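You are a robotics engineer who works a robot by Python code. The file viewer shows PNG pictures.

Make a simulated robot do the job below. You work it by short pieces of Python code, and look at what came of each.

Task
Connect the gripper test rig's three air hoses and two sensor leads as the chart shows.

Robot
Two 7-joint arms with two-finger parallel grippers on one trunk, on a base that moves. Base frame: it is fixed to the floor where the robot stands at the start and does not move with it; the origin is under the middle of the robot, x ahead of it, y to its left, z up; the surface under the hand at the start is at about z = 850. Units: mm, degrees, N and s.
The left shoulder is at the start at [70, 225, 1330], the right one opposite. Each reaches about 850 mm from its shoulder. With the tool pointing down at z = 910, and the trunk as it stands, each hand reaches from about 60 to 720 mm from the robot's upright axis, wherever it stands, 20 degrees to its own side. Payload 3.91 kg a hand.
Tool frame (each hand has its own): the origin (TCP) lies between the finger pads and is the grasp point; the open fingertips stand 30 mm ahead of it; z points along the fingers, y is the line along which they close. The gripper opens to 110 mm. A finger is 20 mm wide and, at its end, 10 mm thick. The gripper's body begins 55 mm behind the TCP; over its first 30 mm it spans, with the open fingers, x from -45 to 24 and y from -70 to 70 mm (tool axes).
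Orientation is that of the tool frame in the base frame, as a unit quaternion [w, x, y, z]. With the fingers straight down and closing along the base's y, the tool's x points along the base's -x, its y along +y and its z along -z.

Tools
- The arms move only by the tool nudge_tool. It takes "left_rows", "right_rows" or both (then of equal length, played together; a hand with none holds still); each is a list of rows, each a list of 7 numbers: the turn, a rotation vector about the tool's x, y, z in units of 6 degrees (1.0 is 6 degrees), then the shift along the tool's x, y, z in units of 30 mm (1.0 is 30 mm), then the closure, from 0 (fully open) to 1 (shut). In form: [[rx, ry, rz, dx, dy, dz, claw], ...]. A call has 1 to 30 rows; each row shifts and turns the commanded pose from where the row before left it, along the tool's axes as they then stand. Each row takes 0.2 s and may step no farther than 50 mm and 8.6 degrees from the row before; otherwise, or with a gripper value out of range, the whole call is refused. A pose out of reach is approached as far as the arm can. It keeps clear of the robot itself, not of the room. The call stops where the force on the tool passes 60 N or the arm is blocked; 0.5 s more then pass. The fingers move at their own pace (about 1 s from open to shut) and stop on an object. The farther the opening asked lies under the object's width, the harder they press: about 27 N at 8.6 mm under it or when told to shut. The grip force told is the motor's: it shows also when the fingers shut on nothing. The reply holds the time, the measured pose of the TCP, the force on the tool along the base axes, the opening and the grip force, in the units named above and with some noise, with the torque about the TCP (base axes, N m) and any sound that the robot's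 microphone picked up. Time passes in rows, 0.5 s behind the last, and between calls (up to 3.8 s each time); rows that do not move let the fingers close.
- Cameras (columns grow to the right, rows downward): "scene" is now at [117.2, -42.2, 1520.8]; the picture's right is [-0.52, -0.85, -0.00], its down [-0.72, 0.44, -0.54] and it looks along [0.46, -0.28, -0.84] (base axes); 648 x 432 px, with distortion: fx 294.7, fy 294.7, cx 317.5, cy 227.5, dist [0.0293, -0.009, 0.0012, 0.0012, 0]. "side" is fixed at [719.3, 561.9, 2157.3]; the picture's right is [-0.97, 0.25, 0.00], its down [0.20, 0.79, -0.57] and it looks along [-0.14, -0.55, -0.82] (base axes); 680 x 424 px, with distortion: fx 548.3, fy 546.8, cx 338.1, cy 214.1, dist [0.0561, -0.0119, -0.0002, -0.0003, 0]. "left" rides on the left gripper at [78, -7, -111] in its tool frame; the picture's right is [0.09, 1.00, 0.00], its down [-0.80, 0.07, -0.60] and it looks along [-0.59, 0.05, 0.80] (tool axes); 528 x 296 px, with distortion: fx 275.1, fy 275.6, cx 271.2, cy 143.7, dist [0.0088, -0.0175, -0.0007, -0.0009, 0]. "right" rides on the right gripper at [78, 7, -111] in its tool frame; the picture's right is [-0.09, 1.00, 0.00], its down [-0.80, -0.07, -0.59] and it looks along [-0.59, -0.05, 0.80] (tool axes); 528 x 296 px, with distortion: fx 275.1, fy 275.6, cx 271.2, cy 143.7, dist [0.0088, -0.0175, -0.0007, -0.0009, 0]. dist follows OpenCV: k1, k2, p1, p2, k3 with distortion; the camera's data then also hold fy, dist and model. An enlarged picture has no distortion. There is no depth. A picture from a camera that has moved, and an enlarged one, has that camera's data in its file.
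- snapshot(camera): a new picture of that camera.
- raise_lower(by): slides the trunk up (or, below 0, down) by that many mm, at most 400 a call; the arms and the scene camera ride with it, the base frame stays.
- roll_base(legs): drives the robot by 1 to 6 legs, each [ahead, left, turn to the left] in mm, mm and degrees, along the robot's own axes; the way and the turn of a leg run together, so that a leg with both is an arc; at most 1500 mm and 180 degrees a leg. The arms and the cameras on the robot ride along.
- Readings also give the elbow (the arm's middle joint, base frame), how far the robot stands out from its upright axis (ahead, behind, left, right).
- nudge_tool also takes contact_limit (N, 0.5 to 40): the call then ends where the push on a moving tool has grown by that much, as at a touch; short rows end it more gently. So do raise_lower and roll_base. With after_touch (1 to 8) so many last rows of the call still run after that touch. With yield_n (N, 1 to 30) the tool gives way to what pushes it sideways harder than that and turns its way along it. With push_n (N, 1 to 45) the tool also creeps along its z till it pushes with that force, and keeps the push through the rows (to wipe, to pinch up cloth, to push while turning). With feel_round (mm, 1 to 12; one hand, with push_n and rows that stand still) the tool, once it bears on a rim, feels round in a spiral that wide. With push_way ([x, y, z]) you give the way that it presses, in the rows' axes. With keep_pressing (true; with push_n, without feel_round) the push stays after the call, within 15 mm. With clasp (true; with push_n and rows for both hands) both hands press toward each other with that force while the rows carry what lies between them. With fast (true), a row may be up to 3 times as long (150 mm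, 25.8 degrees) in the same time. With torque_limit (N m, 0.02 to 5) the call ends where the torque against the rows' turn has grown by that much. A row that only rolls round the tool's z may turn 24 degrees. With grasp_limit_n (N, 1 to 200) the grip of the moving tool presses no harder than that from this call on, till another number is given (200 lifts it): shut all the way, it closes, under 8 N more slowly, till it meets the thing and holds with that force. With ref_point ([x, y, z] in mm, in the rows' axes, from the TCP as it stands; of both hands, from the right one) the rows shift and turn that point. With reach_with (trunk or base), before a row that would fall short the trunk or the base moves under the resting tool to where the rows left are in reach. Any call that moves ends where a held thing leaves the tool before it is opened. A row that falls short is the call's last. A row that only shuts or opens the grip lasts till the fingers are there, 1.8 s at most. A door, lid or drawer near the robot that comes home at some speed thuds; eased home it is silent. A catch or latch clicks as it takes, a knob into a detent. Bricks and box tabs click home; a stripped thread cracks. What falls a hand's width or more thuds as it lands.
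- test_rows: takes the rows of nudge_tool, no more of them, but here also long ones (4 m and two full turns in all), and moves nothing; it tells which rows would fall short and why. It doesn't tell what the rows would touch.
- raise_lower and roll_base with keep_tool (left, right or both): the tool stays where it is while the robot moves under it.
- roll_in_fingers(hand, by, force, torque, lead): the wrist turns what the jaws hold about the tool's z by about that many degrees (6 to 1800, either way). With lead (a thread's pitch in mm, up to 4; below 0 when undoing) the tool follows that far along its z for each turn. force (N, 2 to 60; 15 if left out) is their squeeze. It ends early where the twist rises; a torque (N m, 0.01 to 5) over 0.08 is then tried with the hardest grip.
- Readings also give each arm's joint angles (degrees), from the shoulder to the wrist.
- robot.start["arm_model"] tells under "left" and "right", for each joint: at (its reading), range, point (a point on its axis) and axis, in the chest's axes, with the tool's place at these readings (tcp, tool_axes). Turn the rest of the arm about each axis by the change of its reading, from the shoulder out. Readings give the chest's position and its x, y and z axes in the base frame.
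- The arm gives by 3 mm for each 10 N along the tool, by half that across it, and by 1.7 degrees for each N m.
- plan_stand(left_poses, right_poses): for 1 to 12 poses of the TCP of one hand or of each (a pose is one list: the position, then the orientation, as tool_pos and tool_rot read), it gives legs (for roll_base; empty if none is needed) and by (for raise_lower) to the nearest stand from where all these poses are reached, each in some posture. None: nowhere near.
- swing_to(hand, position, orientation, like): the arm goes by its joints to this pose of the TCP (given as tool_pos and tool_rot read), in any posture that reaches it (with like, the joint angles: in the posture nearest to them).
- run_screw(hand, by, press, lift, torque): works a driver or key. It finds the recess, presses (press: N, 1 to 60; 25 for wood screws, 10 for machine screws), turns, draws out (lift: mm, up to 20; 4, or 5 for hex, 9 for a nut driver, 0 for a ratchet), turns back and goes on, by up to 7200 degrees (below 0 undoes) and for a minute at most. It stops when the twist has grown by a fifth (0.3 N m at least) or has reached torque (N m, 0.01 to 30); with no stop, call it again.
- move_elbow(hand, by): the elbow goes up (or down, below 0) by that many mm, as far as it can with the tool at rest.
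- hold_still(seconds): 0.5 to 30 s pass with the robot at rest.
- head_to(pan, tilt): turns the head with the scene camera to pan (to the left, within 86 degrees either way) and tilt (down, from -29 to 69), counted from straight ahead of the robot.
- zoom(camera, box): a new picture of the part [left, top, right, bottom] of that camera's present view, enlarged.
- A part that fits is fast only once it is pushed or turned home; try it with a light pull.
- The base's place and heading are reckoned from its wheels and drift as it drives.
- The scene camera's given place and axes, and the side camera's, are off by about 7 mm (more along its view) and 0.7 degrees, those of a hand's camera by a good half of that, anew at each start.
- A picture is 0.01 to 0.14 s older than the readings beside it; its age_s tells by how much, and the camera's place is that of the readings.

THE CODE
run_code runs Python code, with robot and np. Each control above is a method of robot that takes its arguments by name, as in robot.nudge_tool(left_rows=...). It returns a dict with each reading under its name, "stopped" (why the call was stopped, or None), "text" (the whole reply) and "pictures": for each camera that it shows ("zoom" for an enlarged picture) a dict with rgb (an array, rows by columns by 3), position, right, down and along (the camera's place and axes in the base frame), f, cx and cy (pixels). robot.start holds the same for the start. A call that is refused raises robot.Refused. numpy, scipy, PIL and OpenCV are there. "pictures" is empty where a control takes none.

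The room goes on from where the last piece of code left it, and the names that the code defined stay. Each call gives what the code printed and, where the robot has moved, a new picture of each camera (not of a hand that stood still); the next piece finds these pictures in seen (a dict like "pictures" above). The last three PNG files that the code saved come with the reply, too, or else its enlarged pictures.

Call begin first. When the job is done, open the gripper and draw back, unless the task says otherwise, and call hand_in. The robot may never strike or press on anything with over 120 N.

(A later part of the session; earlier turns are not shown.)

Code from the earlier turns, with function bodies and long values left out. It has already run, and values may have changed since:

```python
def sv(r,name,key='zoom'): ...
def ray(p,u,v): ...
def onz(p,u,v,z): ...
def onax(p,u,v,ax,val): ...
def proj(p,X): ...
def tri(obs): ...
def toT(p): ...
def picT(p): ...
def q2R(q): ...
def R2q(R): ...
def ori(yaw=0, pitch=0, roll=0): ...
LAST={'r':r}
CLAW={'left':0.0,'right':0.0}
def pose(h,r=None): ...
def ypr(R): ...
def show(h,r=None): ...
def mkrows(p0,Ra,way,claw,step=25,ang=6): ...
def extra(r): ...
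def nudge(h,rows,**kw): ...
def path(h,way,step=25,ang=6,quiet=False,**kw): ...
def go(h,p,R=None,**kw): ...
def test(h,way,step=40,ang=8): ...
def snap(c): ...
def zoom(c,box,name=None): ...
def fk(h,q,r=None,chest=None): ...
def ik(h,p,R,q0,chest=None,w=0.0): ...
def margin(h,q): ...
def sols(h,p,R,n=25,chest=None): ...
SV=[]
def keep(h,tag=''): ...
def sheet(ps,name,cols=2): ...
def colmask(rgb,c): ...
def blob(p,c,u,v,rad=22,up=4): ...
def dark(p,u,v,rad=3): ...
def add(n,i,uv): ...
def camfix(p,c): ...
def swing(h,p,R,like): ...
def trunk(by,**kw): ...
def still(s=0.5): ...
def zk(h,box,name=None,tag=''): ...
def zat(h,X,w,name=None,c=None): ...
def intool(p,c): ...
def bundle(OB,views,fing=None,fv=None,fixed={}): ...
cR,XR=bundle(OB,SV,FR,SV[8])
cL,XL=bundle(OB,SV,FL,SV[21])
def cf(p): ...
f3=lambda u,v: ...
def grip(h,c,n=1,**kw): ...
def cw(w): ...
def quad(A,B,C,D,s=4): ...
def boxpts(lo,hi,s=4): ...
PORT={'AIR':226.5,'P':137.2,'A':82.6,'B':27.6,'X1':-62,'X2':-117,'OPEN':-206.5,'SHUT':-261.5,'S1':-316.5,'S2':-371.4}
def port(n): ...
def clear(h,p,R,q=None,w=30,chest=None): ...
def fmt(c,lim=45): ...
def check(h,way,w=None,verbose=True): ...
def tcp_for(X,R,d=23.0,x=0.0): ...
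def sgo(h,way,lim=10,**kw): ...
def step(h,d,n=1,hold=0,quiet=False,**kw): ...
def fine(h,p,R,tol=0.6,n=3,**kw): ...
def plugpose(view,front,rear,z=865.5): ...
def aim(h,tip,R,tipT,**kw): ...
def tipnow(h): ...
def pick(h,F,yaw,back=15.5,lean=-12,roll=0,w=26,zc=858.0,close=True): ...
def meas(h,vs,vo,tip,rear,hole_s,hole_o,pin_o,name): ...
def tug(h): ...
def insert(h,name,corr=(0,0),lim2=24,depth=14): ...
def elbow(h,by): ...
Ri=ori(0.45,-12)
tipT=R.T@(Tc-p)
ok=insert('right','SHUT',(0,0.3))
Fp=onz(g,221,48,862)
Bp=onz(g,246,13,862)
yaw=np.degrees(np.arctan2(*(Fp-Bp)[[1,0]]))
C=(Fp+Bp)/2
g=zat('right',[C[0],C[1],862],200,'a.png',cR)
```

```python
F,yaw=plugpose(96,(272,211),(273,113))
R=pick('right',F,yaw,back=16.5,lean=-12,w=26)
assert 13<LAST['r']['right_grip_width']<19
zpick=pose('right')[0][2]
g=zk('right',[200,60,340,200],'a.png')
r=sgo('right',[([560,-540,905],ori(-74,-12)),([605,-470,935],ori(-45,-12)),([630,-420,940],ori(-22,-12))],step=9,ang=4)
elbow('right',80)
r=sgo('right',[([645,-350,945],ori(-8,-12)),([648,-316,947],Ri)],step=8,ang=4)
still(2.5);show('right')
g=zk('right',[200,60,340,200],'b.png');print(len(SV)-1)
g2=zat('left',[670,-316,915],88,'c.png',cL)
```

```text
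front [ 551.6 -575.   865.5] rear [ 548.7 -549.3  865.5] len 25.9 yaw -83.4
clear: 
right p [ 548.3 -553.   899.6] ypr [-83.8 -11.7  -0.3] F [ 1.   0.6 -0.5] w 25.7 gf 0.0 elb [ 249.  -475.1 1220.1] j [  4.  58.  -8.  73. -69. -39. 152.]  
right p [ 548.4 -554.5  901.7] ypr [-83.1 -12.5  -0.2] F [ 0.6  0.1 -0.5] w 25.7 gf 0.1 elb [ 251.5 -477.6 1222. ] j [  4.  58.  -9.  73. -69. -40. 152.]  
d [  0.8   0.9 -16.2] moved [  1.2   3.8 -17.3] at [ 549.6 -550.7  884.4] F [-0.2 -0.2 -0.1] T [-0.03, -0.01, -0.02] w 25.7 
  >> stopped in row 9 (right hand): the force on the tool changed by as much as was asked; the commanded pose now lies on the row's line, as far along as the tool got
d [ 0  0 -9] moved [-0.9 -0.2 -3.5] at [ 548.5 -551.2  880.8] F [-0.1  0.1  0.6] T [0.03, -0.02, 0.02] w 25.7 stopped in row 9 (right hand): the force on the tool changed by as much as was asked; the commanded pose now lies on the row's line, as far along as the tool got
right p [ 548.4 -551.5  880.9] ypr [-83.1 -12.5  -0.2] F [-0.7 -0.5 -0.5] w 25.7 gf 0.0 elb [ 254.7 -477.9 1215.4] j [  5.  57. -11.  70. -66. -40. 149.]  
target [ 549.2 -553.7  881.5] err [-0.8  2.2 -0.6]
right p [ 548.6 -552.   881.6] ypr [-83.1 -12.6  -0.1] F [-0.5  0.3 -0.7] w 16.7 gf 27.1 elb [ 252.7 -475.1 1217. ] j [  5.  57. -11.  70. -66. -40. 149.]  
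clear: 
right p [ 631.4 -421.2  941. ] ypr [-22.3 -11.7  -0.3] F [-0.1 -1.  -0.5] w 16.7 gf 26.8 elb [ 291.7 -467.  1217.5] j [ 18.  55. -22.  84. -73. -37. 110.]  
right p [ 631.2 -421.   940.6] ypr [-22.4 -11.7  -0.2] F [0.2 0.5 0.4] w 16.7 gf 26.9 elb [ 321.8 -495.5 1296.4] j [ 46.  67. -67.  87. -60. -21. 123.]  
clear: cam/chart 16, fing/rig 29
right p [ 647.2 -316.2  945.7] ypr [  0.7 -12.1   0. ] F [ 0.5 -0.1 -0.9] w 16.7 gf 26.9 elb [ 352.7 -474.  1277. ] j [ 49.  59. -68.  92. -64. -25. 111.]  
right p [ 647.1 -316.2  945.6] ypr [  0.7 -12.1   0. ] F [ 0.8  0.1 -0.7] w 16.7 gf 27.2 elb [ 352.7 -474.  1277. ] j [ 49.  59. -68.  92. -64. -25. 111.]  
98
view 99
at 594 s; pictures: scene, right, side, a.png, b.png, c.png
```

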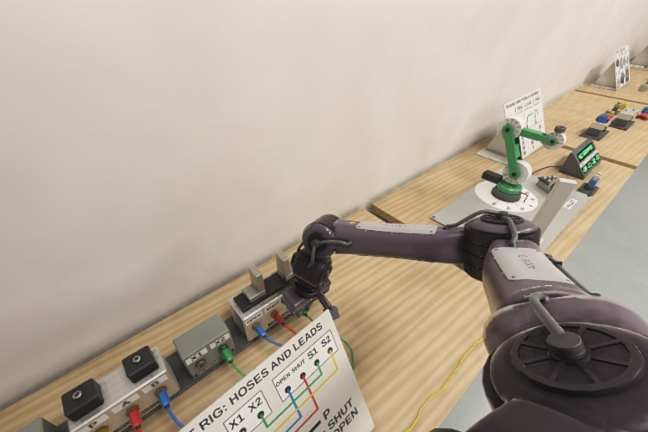

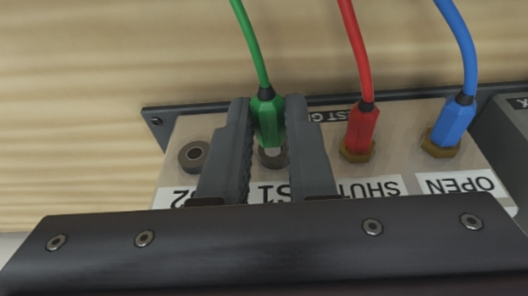

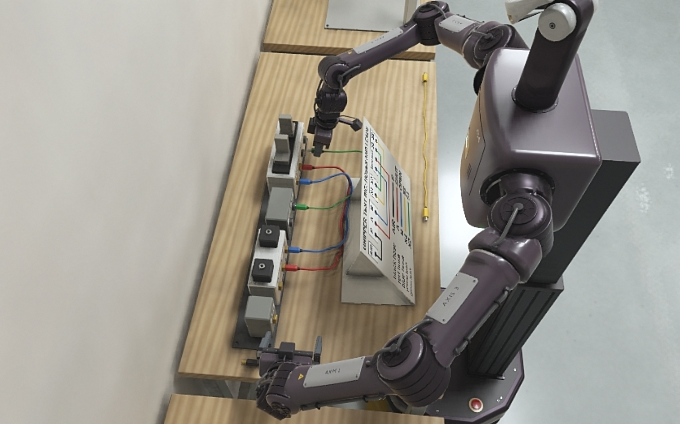

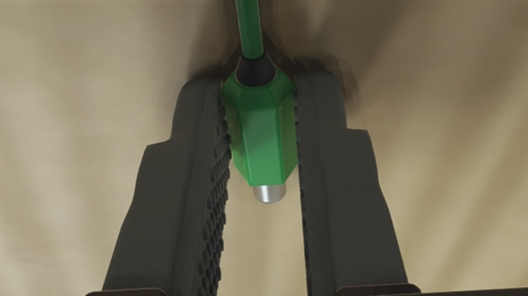

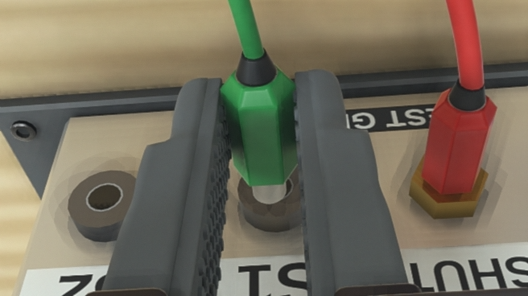

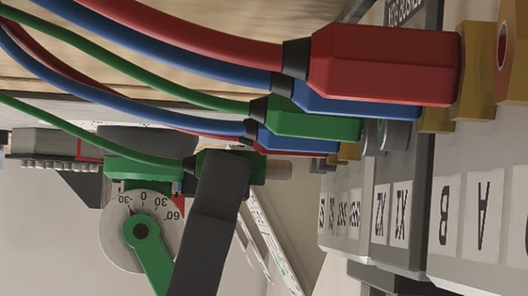

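```python
gs=cf(SV[99]);p,R=pose('right')
T=onax(gs,292,170,1,p[1]);B=onax(gs,190,163.5,1,p[1]);ref=onax(gs,251,128.5,1,PORT['OPEN']);print(T,B,ref,np.degrees(np.arctan2(T[2]-B[2],T[0]-B[0])))
Tc=T+[0,0,909.3-ref[2]];To=onz(cf(SV[98]),269,203,Tc[2]+3.5);print(To)
Tc[0]=(Tc[0]+To[0])/2
tipT=R.T@(Tc-p);tipT[1]=-0.8;print(tipT,'expected height below TCP',zpick-858,'measured',p[2]-Tc[2])
aim('right',port('S1')-[5,0,-0.8],Ri,tipT);still(1);print(tipnow('right')-port('S1'))
g=zk('right',[225,100,325,200],'a.png');print(len(SV)-1)
g2=zat('left',[675,-316,909],88,'b.png',cL)
```

```text
[ 681.8 -316.2  923.8] [ 635.2 -316.2  924.2] [ 657.2 -206.5  911.8] -0.48385930119635345
[ 681.2 -317.   924.8]
[-28.6  -0.8  30.9] expected height below TCP 23.59999999999991 measured 24.255558471165614
right p [ 652.4 -316.1  934.6] ypr [  0.2 -12.2  -0.3] F [ 0.  -0.1 -0.4] w 16.7 gf 27.0 elb [ 356.4 -469.2 1269. ] j [ 48.  57. -68.  89. -62. -25. 109.]  
tip at [ 686.8 -316.7  910.4]
[-6.  -0.3  1.1]
100
view 101
at 605 s; pictures: scene, right, side, a.png, b.png
```

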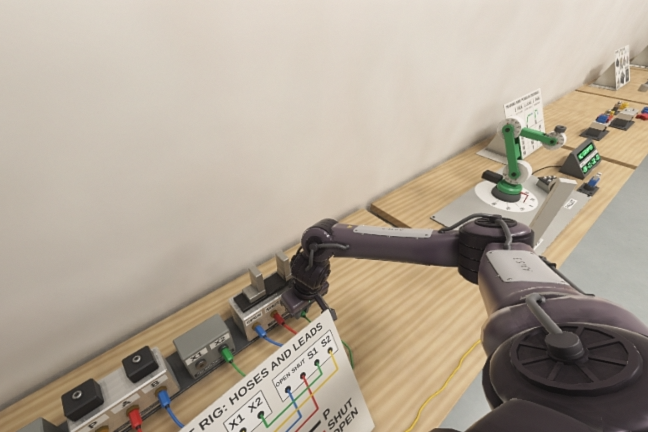

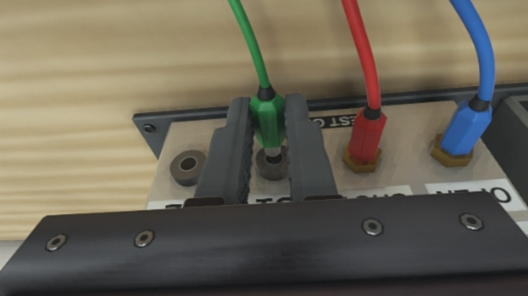

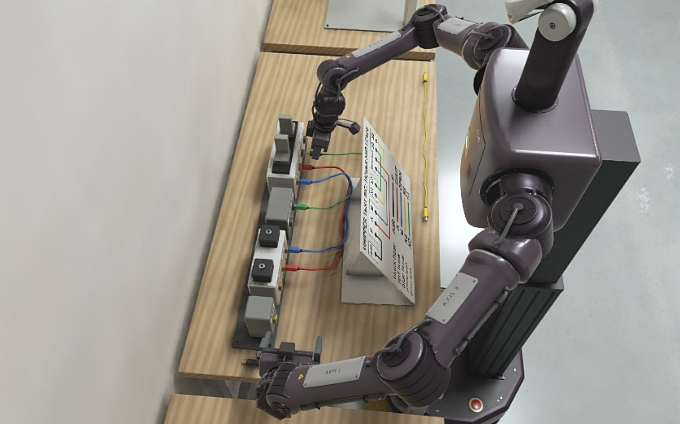

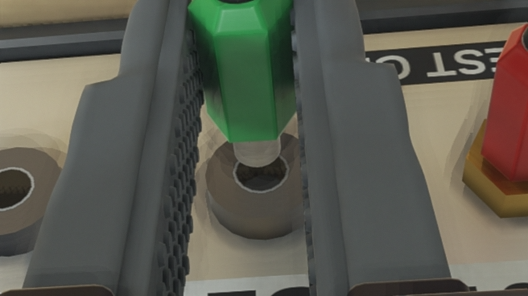

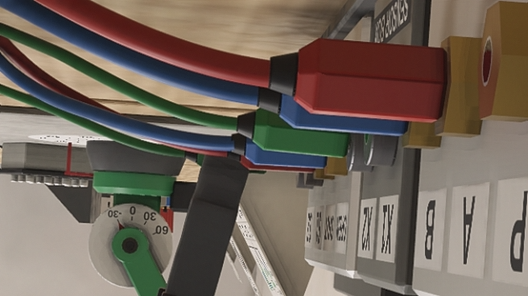

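```python
ok=insert('right','S1',(0.4,-0.9),lim2=20,depth=12)
g=zk('right',[225,100,325,200],'b.png')
assert ok and tug('right')
grip('right',cw(30),5)
r=sgo('right',[([668,-316,963],Ri),([658,-340,963],ori(0,-10)),([650,-410,965],ori(0,-10)),([520,-470,1010],ori(30,-10))],step=12,ang=5)
still(1.5);p1=keep('right');print(len(SV)-1)
zs=zoom('side',[260,70,440,290],'a.png')
```

```text
>> stopped in row 14 (right hand): the force on the tool changed by as much as was asked; the commanded pose now lies on the row's line, as far along as the tool got
right p [ 659.3 -315.6  933.7] ypr [  0.2 -12.2  -0.3] F [-0.2 -1.   1.3] w 16.7 gf 27.4 elb [ 362.4 -466.7 1267.4] j [ 49.  56. -68.  87. -62. -25. 108.]  
tip-port [0.9 0.3 0.2]
NOT ENTERED
Traceback (most recent call last):
  File "code68", line 4, in <module>
    assert ok and tug('right')
           ^^^^^^^^^^^^^^^^^^^
AssertionError
at 609 s; pictures: scene, right, side, b.png
```

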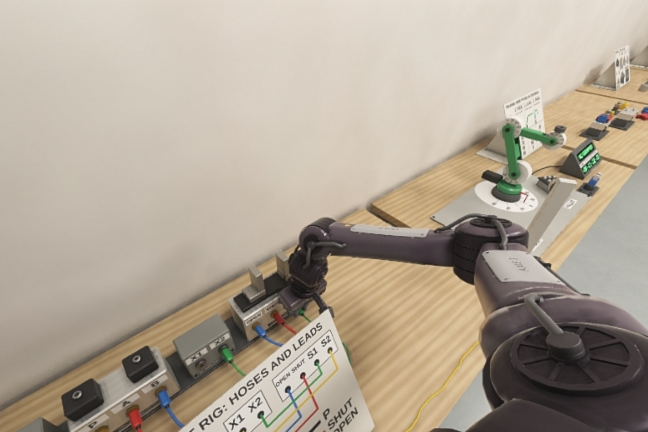

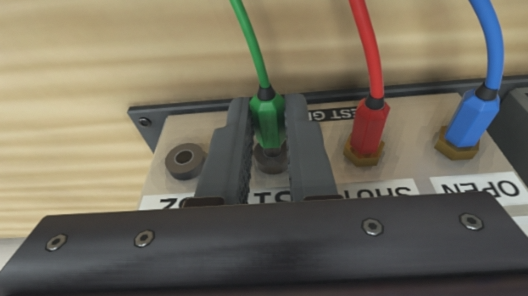

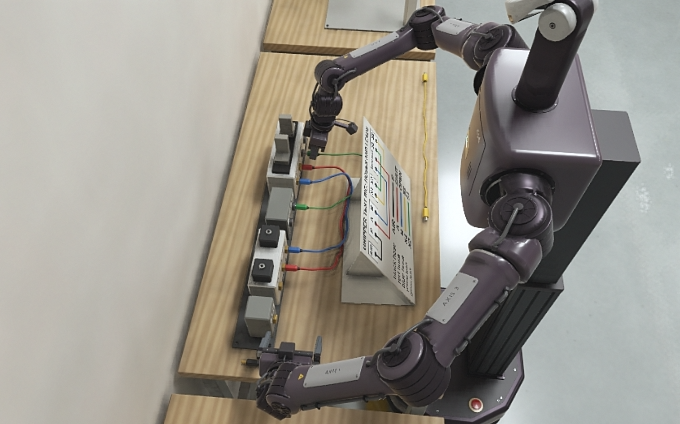

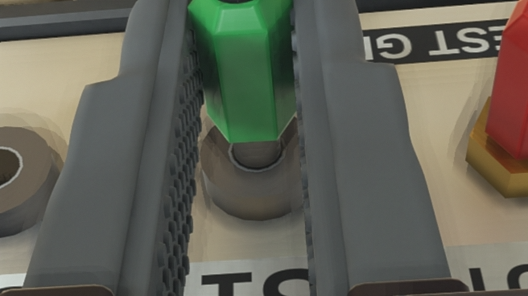

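```python
r=step('right',(10,0.1,0),20,contact_limit=12);still(1);print(tipnow('right')-port('S1'))
d=(tipnow('right')-port('S1'))[0]
if d>4 and 'snap' not in r['text']:
    r=step('right',(12-d+6.5,0.1,0),24,contact_limit=20);still(1);show('right');print(tipnow('right')-port('S1'))
g=zk('right',[225,100,325,200],'b.png')
```

```text
d [10.   0.1  0. ] moved [ 6.4 -0.2  0.5] at [ 665.7 -315.9  934.2] F [-9.  -0.7  4.4] T [0.0, 0.09, -0.01] w 16.7 
[7.2 0.1 0.6]
  >> heard: snap
d [11.3  0.1  0. ] moved [5.5 0.6 1.4] at [ 671.2 -315.3  935.7] F [-21.8   1.1   5.1] T [-0.02, 0.26, 0.02] w 16.7 
right p [ 671.2 -315.3  935.7] ypr [  0.6 -10.9  -0. ] F [-21.7   0.8   5.4] w 16.7 gf 27.5 elb [ 376.7 -451.5 1264.5] j [ 51.  53. -68.  81. -64. -24. 106.]  
[12.3  0.8  1.4]
at 620 s; pictures: scene, right, side, b.png
```

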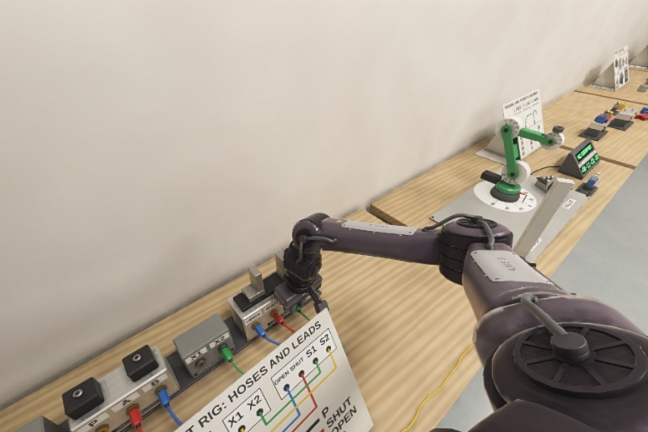

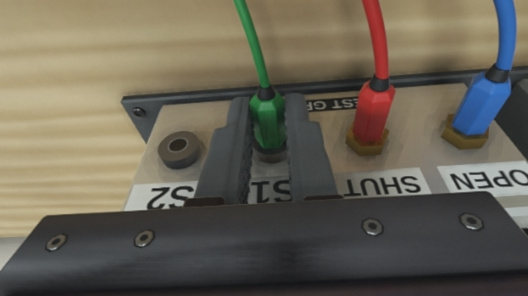

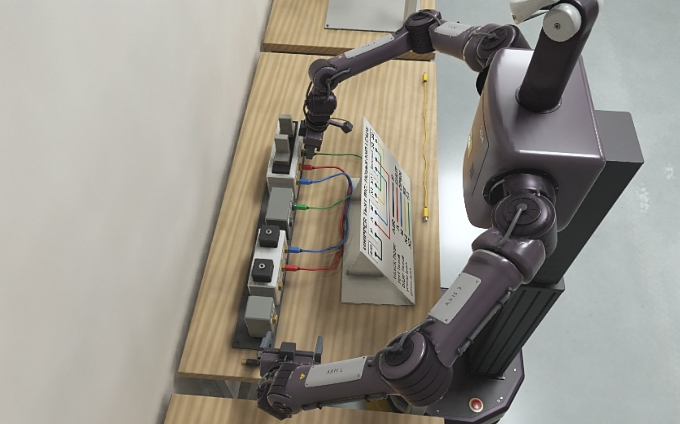

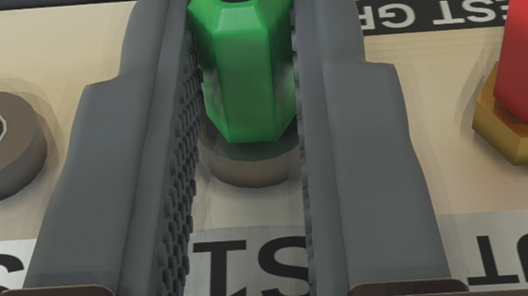

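```python
assert tug('right')
grip('right',cw(30),5)
r=sgo('right',[([668,-316,963],Ri),([658,-340,963],ori(0,-10)),([650,-410,965],ori(0,-10)),([500,-480,990],ori(50,-10))],step=12,ang=5)
still(1.5);p1=keep('right');print(len(SV)-1)
zs=zoom('side',[260,70,440,290],'a.png')
way=[([370,-450,960],ori(90,-12)),([322,-330,930],ori(90,-12)),([320,-170,925],ori(90,-12)),([320,-170,882],ori(90,-12))]
check('right',way);test('right',way)
```

```text
pull 7.5 N, moved -1.0
right p [ 669.5 -315.5  934.5] ypr [  0.1 -12.6  -0.2] F [ 0.3 -0.8 -0.4] w 29.5 gf 0.0 elb [ 366.8 -459.2 1263.3] j [ 49.  55. -68.  85. -62. -25. 107.]  
clear: fing/rig 8, body/rig 16, cam/chart 23
right p [ 501.1 -482.6  989.6] ypr [50.2 -9.7 -0.1] F [-0.6  0.1 -0.3] w 29.5 gf 0.1 elb [ 220.8 -525.3 1389.6] j [ 39.  96. -68. 103. -54.   5.  47.]  
104
 -> [ 370. -450.  960.] [ 90. -12.  -0.] e 0.0 [ 30. 108. -80. 117. -38.   8.   8.] | 
 -> [ 322. -330.  930.] [ 90. -12.  -0.] e 0.0 [ 26. 102. -88. 131. -28. -14.  14.] | 
 -> [ 320. -170.  925.] [ 90. -12.  -0.] e 0.0 [ 28.  73. -87. 137. -42. -42.  37.] | fing/chart 34
 -> [ 320. -170.  882.] [ 90. -12.  -0.] e 0.0 [ 25.  69. -90. 129. -33. -41.  29.] | fing/chart 14, body/chart 29
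every row is in reach
at 639 s; pictures: scene, right, side, a.png
```

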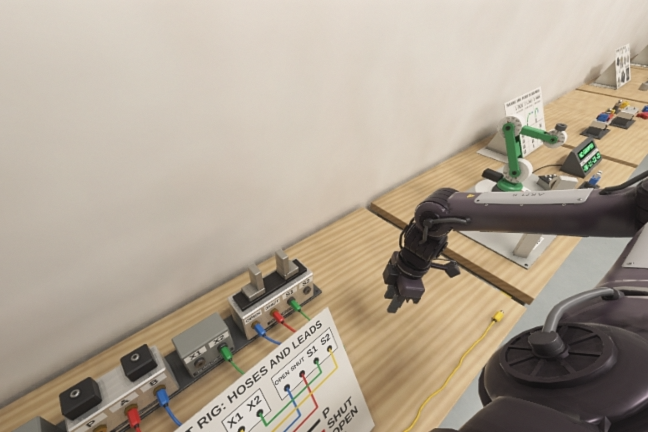

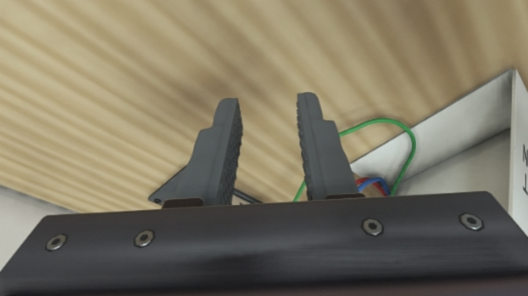

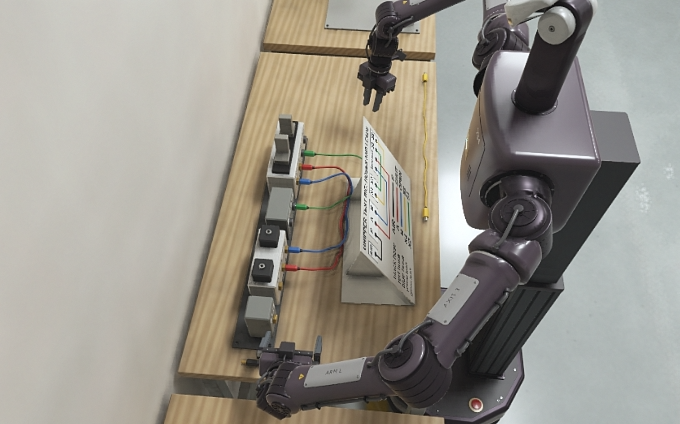

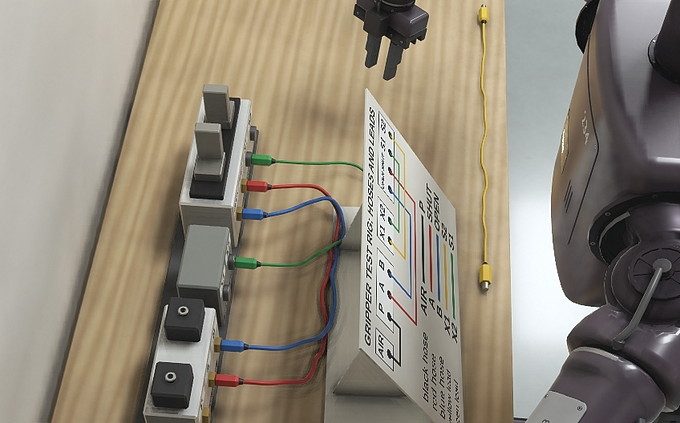

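```python
CLAW['right']=cw(28)
r=sgo('right',[([430,-620,990],ori(-10,-10)),([322,-730,935],ori(-90,-12))],step=20,ang=6)
still(2);show('right')
g=zat('right',[322,-740,862],240,'a.png',cR)
```

```text
clear: 
right p [ 319.8 -728.   934.3] ypr [-89.8 -11.5  -0. ] F [ 0.2 -0.2  0. ] w 27.6 gf 0.2 elb [ 188.7 -521.1 1397.1] j [  46.  102. -102.   76.  -33.    9.  164.]  
right p [ 320.2 -728.3  934.4] ypr [-89.7 -11.4  -0.1] F [-0.4  0.5  0. ] w 27.6 gf 0.0 elb [ 189.2 -523.2 1401.3] j [  46.  102. -102.   76.  -33.    9.  164.]  
view 105
at 646 s; pictures: scene, right, side, a.png
```

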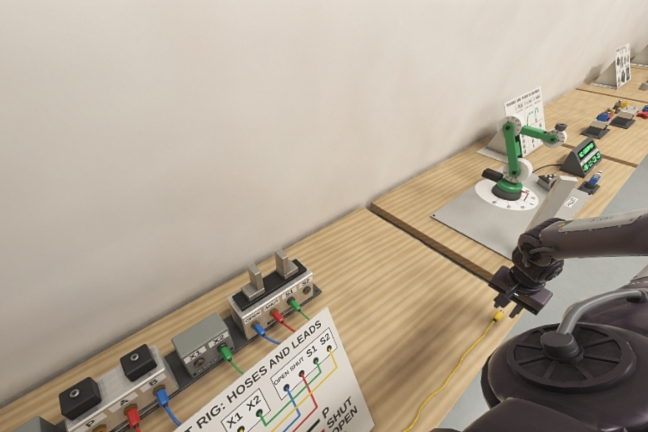

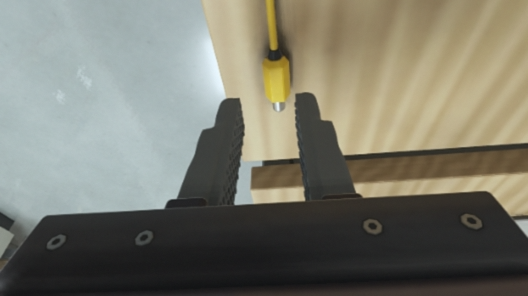

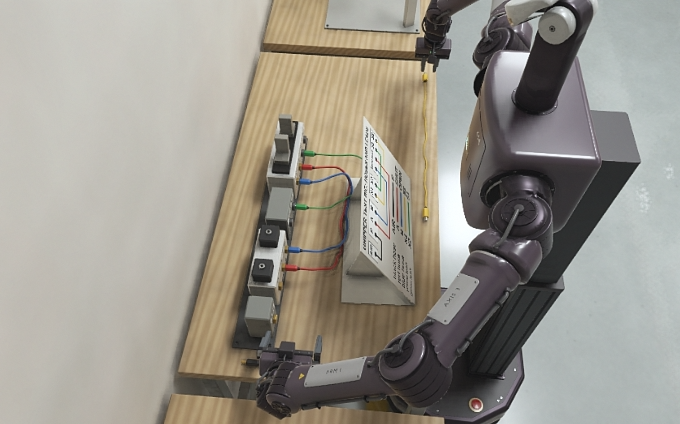

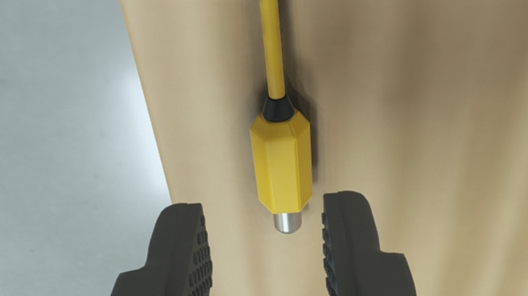

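```python
F,yaw=plugpose(105,(287,212),(280,138))
R=pick('right',F,yaw,back=16.5,lean=-12,w=28)
assert 13<LAST['r']['right_grip_width']<19
zpick=pose('right')[0][2]
g=zk('right',[200,60,340,200],'a.png')
r=sgo('right',[([335,-735,905],ori(-86,-12)),([430,-715,925],ori(-72,-12)),([530,-640,935],ori(-52,-12))],step=10,ang=4)
zs=zoom('side',[300,50,480,270],'b.png')
```

```text
front [ 327.1 -761.6  865.5] rear [ 326.5 -734.5  865.5] len 27.1 yaw -88.7
clear: 
right p [ 328.8 -741.9  898.6] ypr [-89.2 -11.9   0.1] F [ 0.9 -0.1  0.1] w 27.6 gf 0.0 elb [ 214.6 -526.4 1373.4] j [  44.   94. -105.   67.  -28.   11.  166.]  
right p [ 326.1 -741.   900.4] ypr [-88.7 -11.9   0.1] F [ 0.9 -1.  -1.2] w 27.6 gf 0.0 elb [ 211.  -522.7 1374.3] j [  44.   95. -106.   68.  -28.   11.  165.]  
d [  0.5   0.8 -14.9] moved [  0.1   1.1 -15.3] at [ 326.2 -739.8  885.1] F [ 0.2 -0.3 -0.8] T [-0.02, 0.0, 0.02] w 27.6 
  >> stopped in row 10 (right hand): the force on the tool changed by as much as was asked; the commanded pose now lies on the row's line, as far along as the tool got
d [ 0  0 -9] moved [ 0.8  1.1 -3.1] at [ 327.2 -738.7  882.1] F [ 0.4 -0.4  0.4] T [0.06, -0.01, -0.01] w 27.6 stopped in row 10 (right hand): the force on the tool changed by as much as was asked; the commanded pose now lies on the row's line, as far along as the tool got
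right p [ 326.9 -737.   881.2] ypr [-88.7 -11.9   0.1] F [0.3 0.1 0.3] w 27.6 gf 0.1 elb [ 223.  -525.4 1362.4] j [  42.   92. -107.   65.  -24.   12.  168.]  
target [ 326.6 -740.1  881.5] err [ 0.3  3.1 -0.3]
right p [ 327.7 -738.9  881.4] ypr [-88.1 -11.9   0.3] F [0.2 0.3 0.6] w 16.6 gf 27.1 elb [ 223.8 -528.4 1363.8] j [  42.   91. -107.   65.  -24.   12.  167.]  
clear: 
right p [ 530.1 -639.2  935.7] ypr [-52.3 -12.2   0. ] F [-0.4 -0.1 -1. ] w 16.6 gf 27.1 elb [ 261.2 -524.4 1347.2] j [ 53.  84. -86.  73. -48.  -2. 133.]
at 667 s; pictures: scene, right, side, a.png, b.png
```

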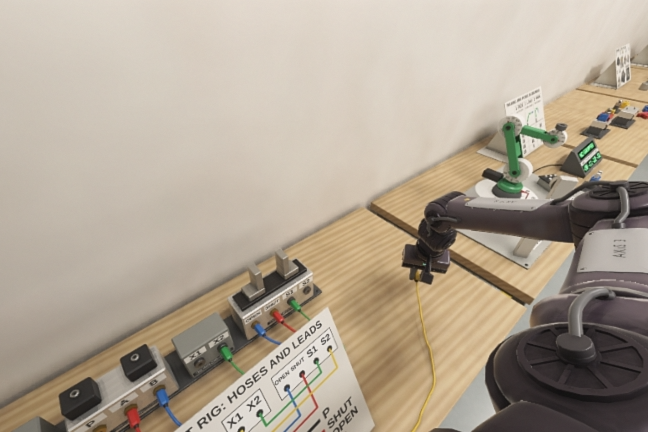

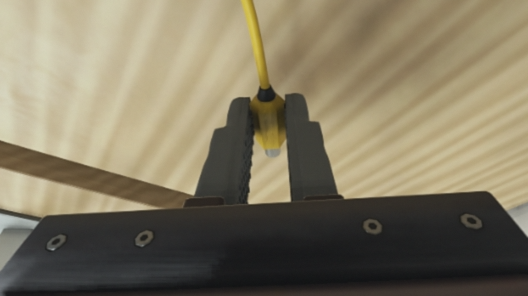

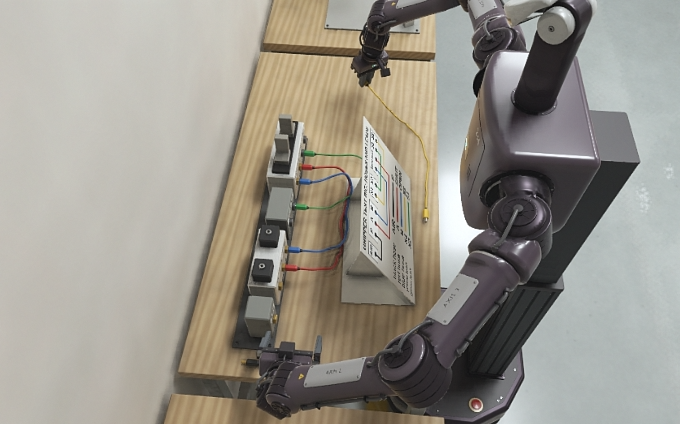

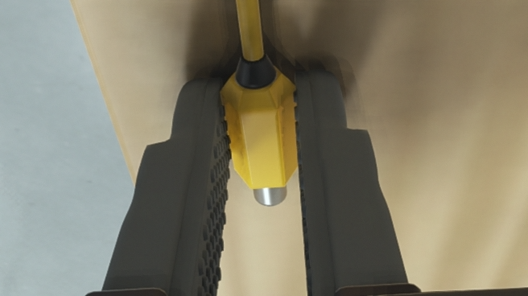

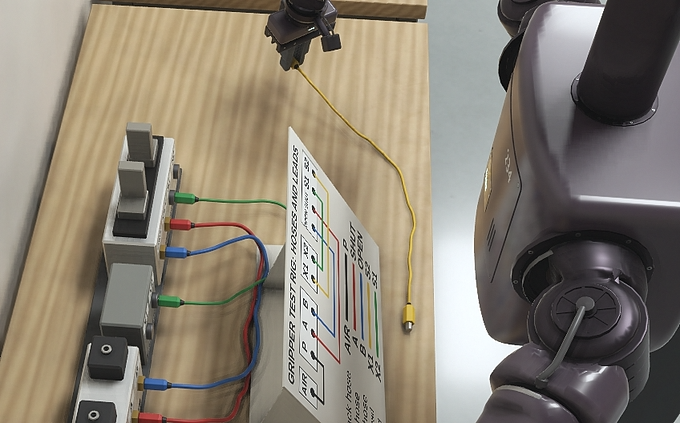

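```python
r=sgo('right',[([635,-590,938],ori(-42,-12)),([642,-470,942],ori(-20,-12)),([648,-371,947],Ri)],step=9,ang=4)
still(2.5);show('right')
g=zk('right',[200,60,340,200],'b.png');print(len(SV)-1)
g2=zat('left',[670,-371,915],88,'c.png',cL)
zs=zoom('side',[300,50,480,270],'a.png')
```

```text
clear: fing/rig 29
right p [ 647.7 -373.2  945. ] ypr [  0.7 -11.9   0.4] F [ 0.6 -0.4 -0.1] w 16.6 gf 27.0 elb [ 350.5 -492.3 1312.3] j [ 64.  65. -88.  90. -57. -15. 109.]  
right p [ 647.4 -373.5  945. ] ypr [  0.7 -12.    0.4] F [ 0.  -0.4  0.3] w 16.6 gf 26.2 elb [ 350.5 -492.3 1312.3] j [ 64.  65. -88.  90. -57. -15. 109.]  
107
view 108
at 679 s; pictures: scene, right, side, b.png, c.png, a.png
```

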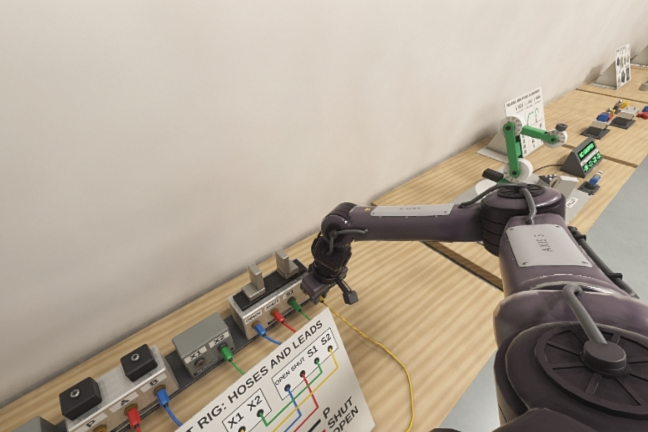

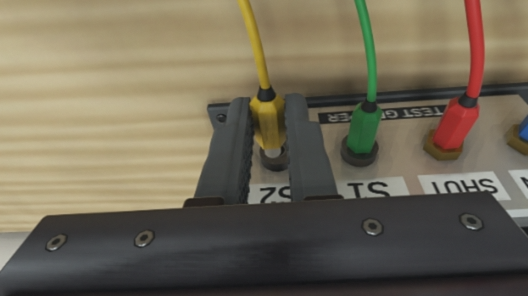

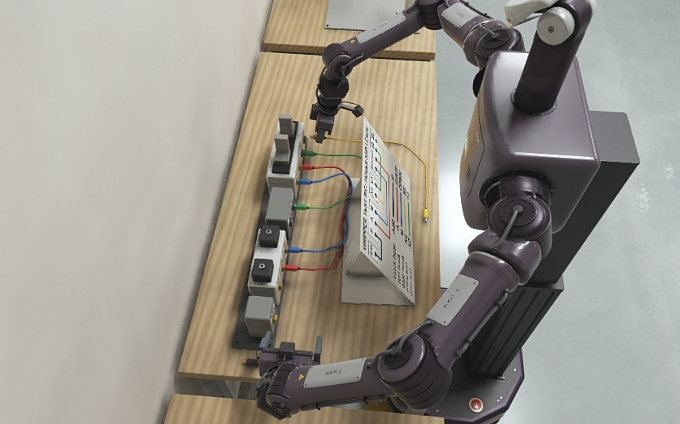

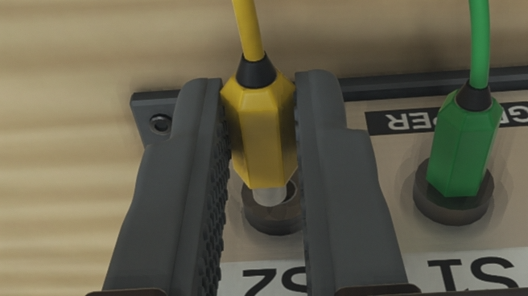

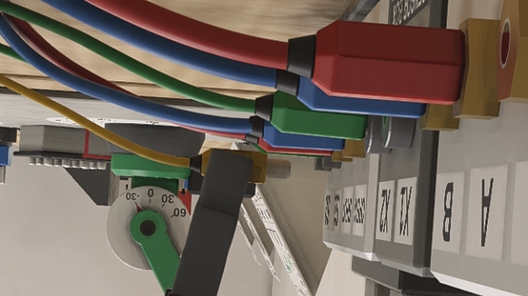

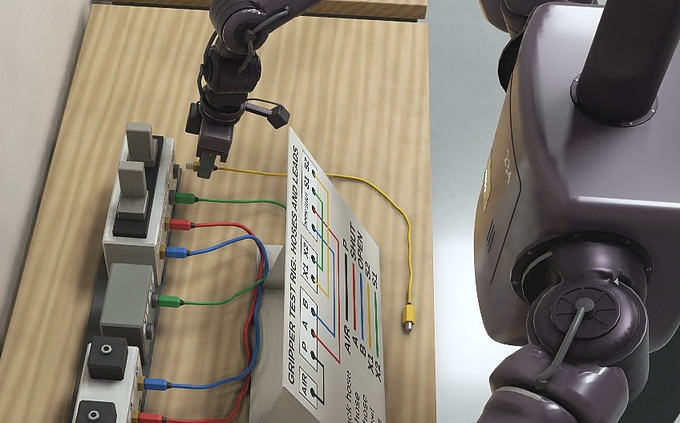

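```python
gs=cf(SV[108]);p,R=pose('right')
T=onax(gs,291,169,1,p[1]);B=onax(gs,196,163,1,p[1]);ref=onax(gs,257,127,1,PORT['OPEN']);print(T,B,ref,np.degrees(np.arctan2(T[2]-B[2],T[0]-B[0])))
Tc=T+[0,0,909.3-ref[2]];To=onz(cf(SV[107]),269,206,Tc[2]+3.5);print(To)
Tc[0]=(Tc[0]+To[0])/2
tipT=R.T@(Tc-p);tipT[1]=-0.8;print(tipT,'expected height below TCP',zpick-858,'measured',p[2]-Tc[2])
aim('right',port('S2')-[5,0,-0.8],Ri,tipT);still(1);print(tipnow('right')-port('S2'))
g=zk('right',[225,100,325,200],'a.png');print(len(SV)-1)
```

```text
[ 682.4 -373.5  923. ] [ 635.3 -373.5  923.4] [ 657.4 -206.5  911.8] -0.4487824675112937
[ 683.5 -372.6  924.1]
[-29.7  -0.8  31.3] expected height below TCP 23.399999999999864 measured 24.44260159787416
right p [ 652.1 -370.8  934.2] ypr [  0.7 -12.1   0. ] F [1.  0.1 0.2] w 16.6 gf 26.7 elb [ 354.6 -485.3 1307.4] j [ 63.  64. -88.  87. -55. -15. 108.]  
tip at [ 687.8 -371.2  909.9]
[-5.4  0.1  0.6]
109
at 689 s; pictures: scene, right, side, a.png
```

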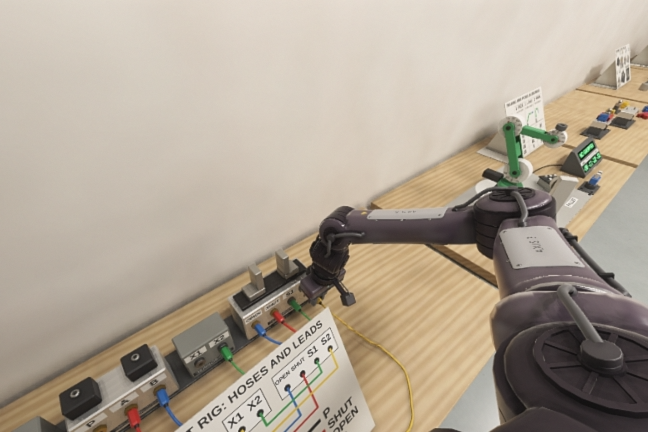

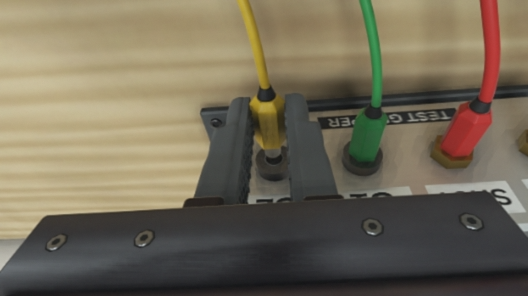

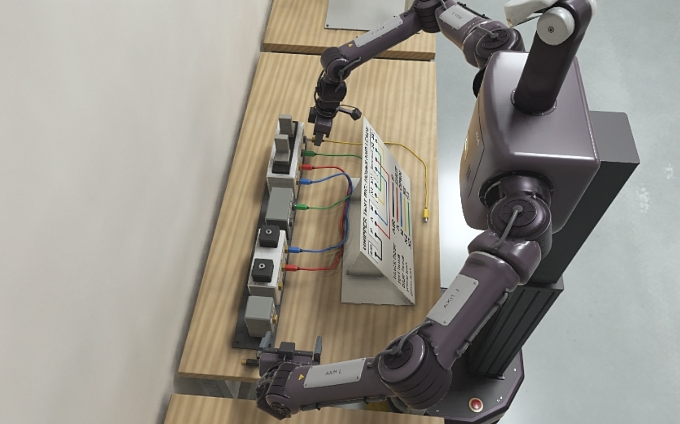

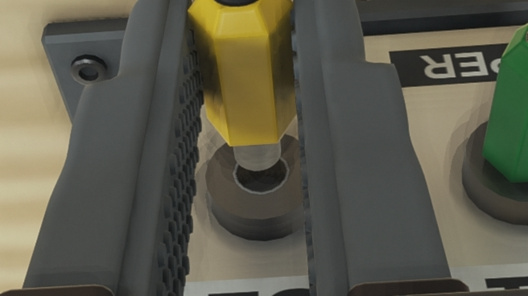

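```python
ok=insert('right','S2',(0.4,0.2),lim2=20,depth=11)
g=zk('right',[225,100,325,200],'b.png')
if ok: print(tug('right'))
```

```text
>> stopped in row 26 (right hand): the force on the tool changed by as much as was asked; the commanded pose now lies on the row's line, as far along as the tool got
right p [ 665.6 -370.4  932.9] ypr [  0.  -12.    0.1] F [-1.5 -1.9 -1.4] w 16.6 gf 26.8 elb [ 367.6 -479.6 1308.5] j [ 66.  62. -90.  84. -55. -14. 109.]  
tip-port [ 8.   0.1 -0.8]
  >> heard: snap
d [9.5 0.1 0.3] moved [5.  0.  1.8] at [ 670.6 -370.4  934.7] F [-9.1 -2.1  4.5] T [-0.09, 0.12, -0.07] w 16.6 
right p [ 670.5 -370.5  934.6] ypr [  0.1 -11.7   0.2] F [-10.   -2.1   3. ] w 16.6 gf 27.1 elb [ 371.3 -475.3 1305.9] j [ 66.  60. -90.  82. -56. -13. 108.]  
tip-port [12.7  0.1  0.7] snap True
pull 9.0 N, moved -0.2
True
at 711 s; pictures: scene, right, side, b.png
```

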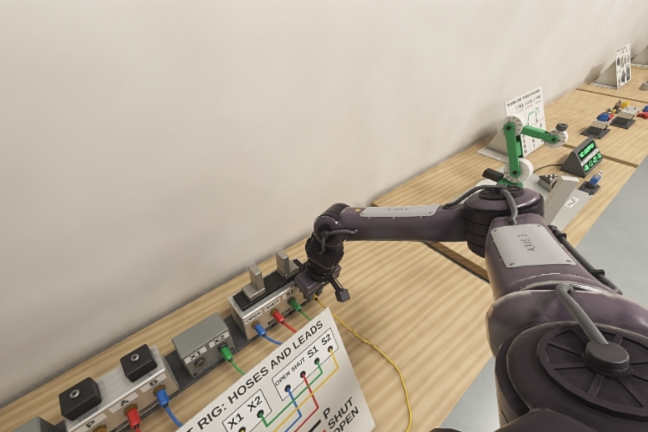

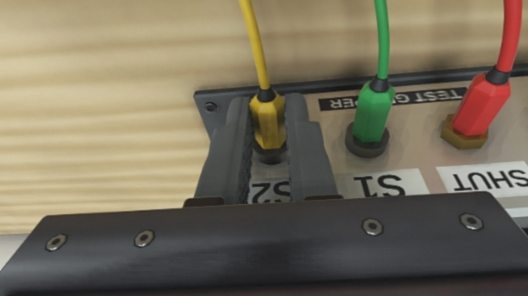

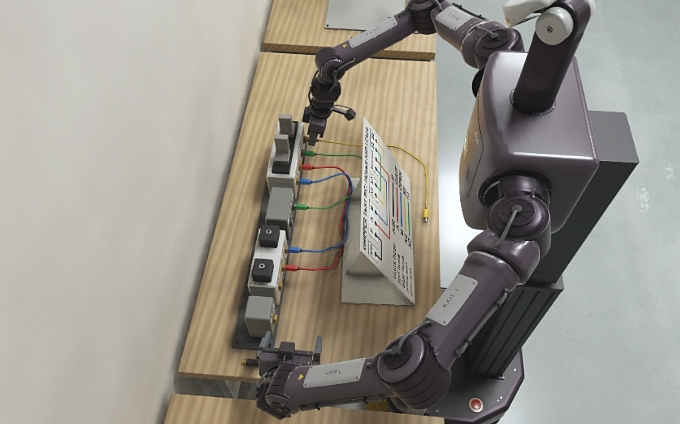

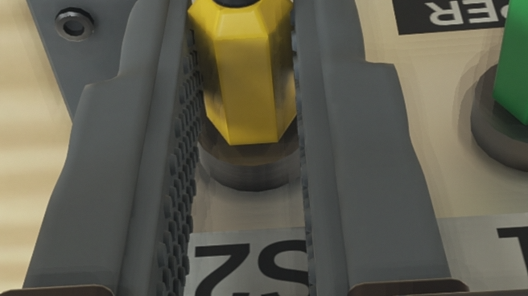

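```python
grip('right',cw(30),5)
r=sgo('right',[([668,-371,963],Ri),([655,-420,968],ori(0,-10)),([500,-480,980],ori(50,-10)),([370,-450,960],ori(90,-12))],step=14,ang=5)
CLAW['right']=cw(28)
r=sgo('right',[([322,-330,935],ori(90,-12)),([318,-175,925],ori(90,-12))],step=12,ang=5)
still(2);show('right')
g=zat('right',[320,-165,862],240,'a.png',cR)
```

```text
right p [ 670.3 -370.3  934.8] ypr [ -0.  -12.5   0. ] F [-0.7  0.1  0. ] w 29.6 gf 0.1 elb [ 366.9 -477.5 1305.5] j [ 65.  61. -90.  84. -55. -14. 108.]  
clear: fing/rig 8, body/rig 15
right p [ 370.7 -451.1  959.9] ypr [ 90.5 -11.9  -0.3] F [ 0.9 -0.2  0. ] w 29.6 gf 0.0 elb [ 153.8 -517.4 1408. ] j [  58.  108. -101.  115.  -48.    4.    3.]  
clear: 
right p [ 318.9 -175.5  925.6] ypr [ 89.9 -11.8   0.1] F [-0.4  0.1  0.6] w 27.6 gf 0.1 elb [ 293.  -508.1 1303.5] j [  50.   73. -111.  137.  -36.  -40.   38.]  
right p [ 319.1 -175.8  925.4] ypr [ 90.2 -12.1   0.2] F [-0.2  0.2 -0.1] w 27.6 gf 0.0 elb [ 293.  -508.1 1303.5] j [  50.   73. -111.  137.  -36.  -40.   38.]  
view 111
at 728 s; pictures: scene, right, side, a.png
```

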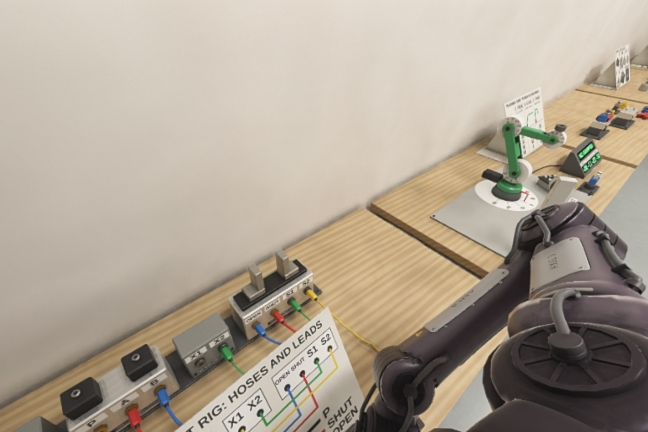

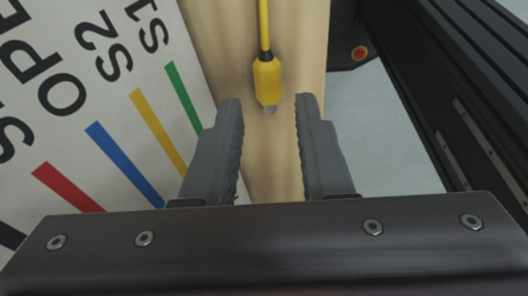

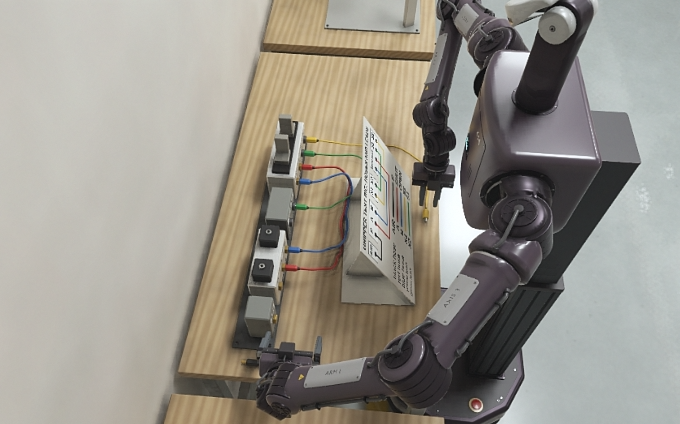

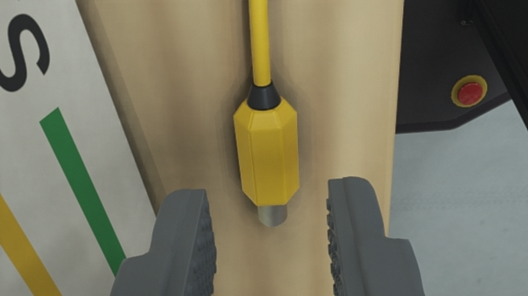

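```python
F,yaw=plugpose(111,(271,204),(265,131))
R=pick('right',F,yaw,back=16,lean=-12,w=28)
assert 13<LAST['r']['right_grip_width']<19
zpick=pose('right')[0][2]
g=zk('right',[200,60,340,200],'a.png')
r=sgo('right',[([320,-190,925],ori(88,-12)),([330,-290,965],ori(75,-12)),([360,-380,990],ori(50,-12)),([460,-395,1000],ori(30,-12))],step=10,ang=4)
zs=zoom('side',[300,50,480,270],'b.png')
```

```text
front [ 319.8 -147.5  865.5] rear [ 319.2 -173.5  865.5] len 26.0 yaw 88.8
clear: fing/chart 23
right p [ 317.  -167.2  900.6] ypr [ 88.1 -11.9  -0.1] F [-0.4  0.6  0.1] w 27.6 gf 0.1 elb [ 308.3 -498.2 1287.4] j [  50.   69. -115.  133.  -31.  -41.   39.]  
right p [ 318.2 -167.9  901.3] ypr [ 88.9 -12.1   0.1] F [-0.3  0.2 -0.5] w 27.6 gf 0.0 elb [ 308.7 -499.1 1288.3] j [  50.   69. -115.  133.  -31.  -41.   37.]  
d [  1.2  -0.5 -15.8] moved [  1.9  -2.1 -15.8] at [ 320.1 -170.   885.5] F [ 0.3 -0.3  0.5] T [0.01, 0.0, 0.0] w 27.6 
  >> stopped in row 7 (right hand): the force on the tool changed by as much as was asked; the commanded pose now lies on the row's line, as far along as the tool got
d [ 0  0 -9] moved [-0.   1.3 -4.6] at [ 320.2 -168.8  881. ] F [-0.9  0.4  1.3] T [0.02, 0.05, -0.05] w 28.1 stopped in row 7 (right hand): the force on the tool changed by as much as was asked; the commanded pose now lies on the row's line, as far along as the tool got
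right p [ 320.3 -168.9  881. ] ypr [ 88.8 -12.1  -0. ] F [-1.1  0.4  1.4] w 28.1 gf 0.4 elb [ 312.3 -493.6 1276.4] j [  48.   67. -115.  129.  -28.  -40.   35.]  
target [ 319.3 -168.5  881.5] err [ 1.  -0.4 -0.5]
right p [ 320.4 -169.5  881.5] ypr [ 88.9 -12.1   0.1] F [ 0.2 -0.5  0.4] w 16.7 gf 26.8 elb [ 314.3 -494.5 1280.7] j [  48.   67. -115.  130.  -28.  -40.   35.]  
clear: fing/chart 25
right p [ 460.9 -394.2  998.5] ypr [ 30.1 -12.1   0. ] F [-0.3 -0.2  0.2] w 16.7 gf 27.4 elb [ 175.2 -520.7 1391.4] j [ 64. 103. -94. 125. -50.  -9.  77.]
at 753 s; pictures: scene, right, side, a.png, b.png
```

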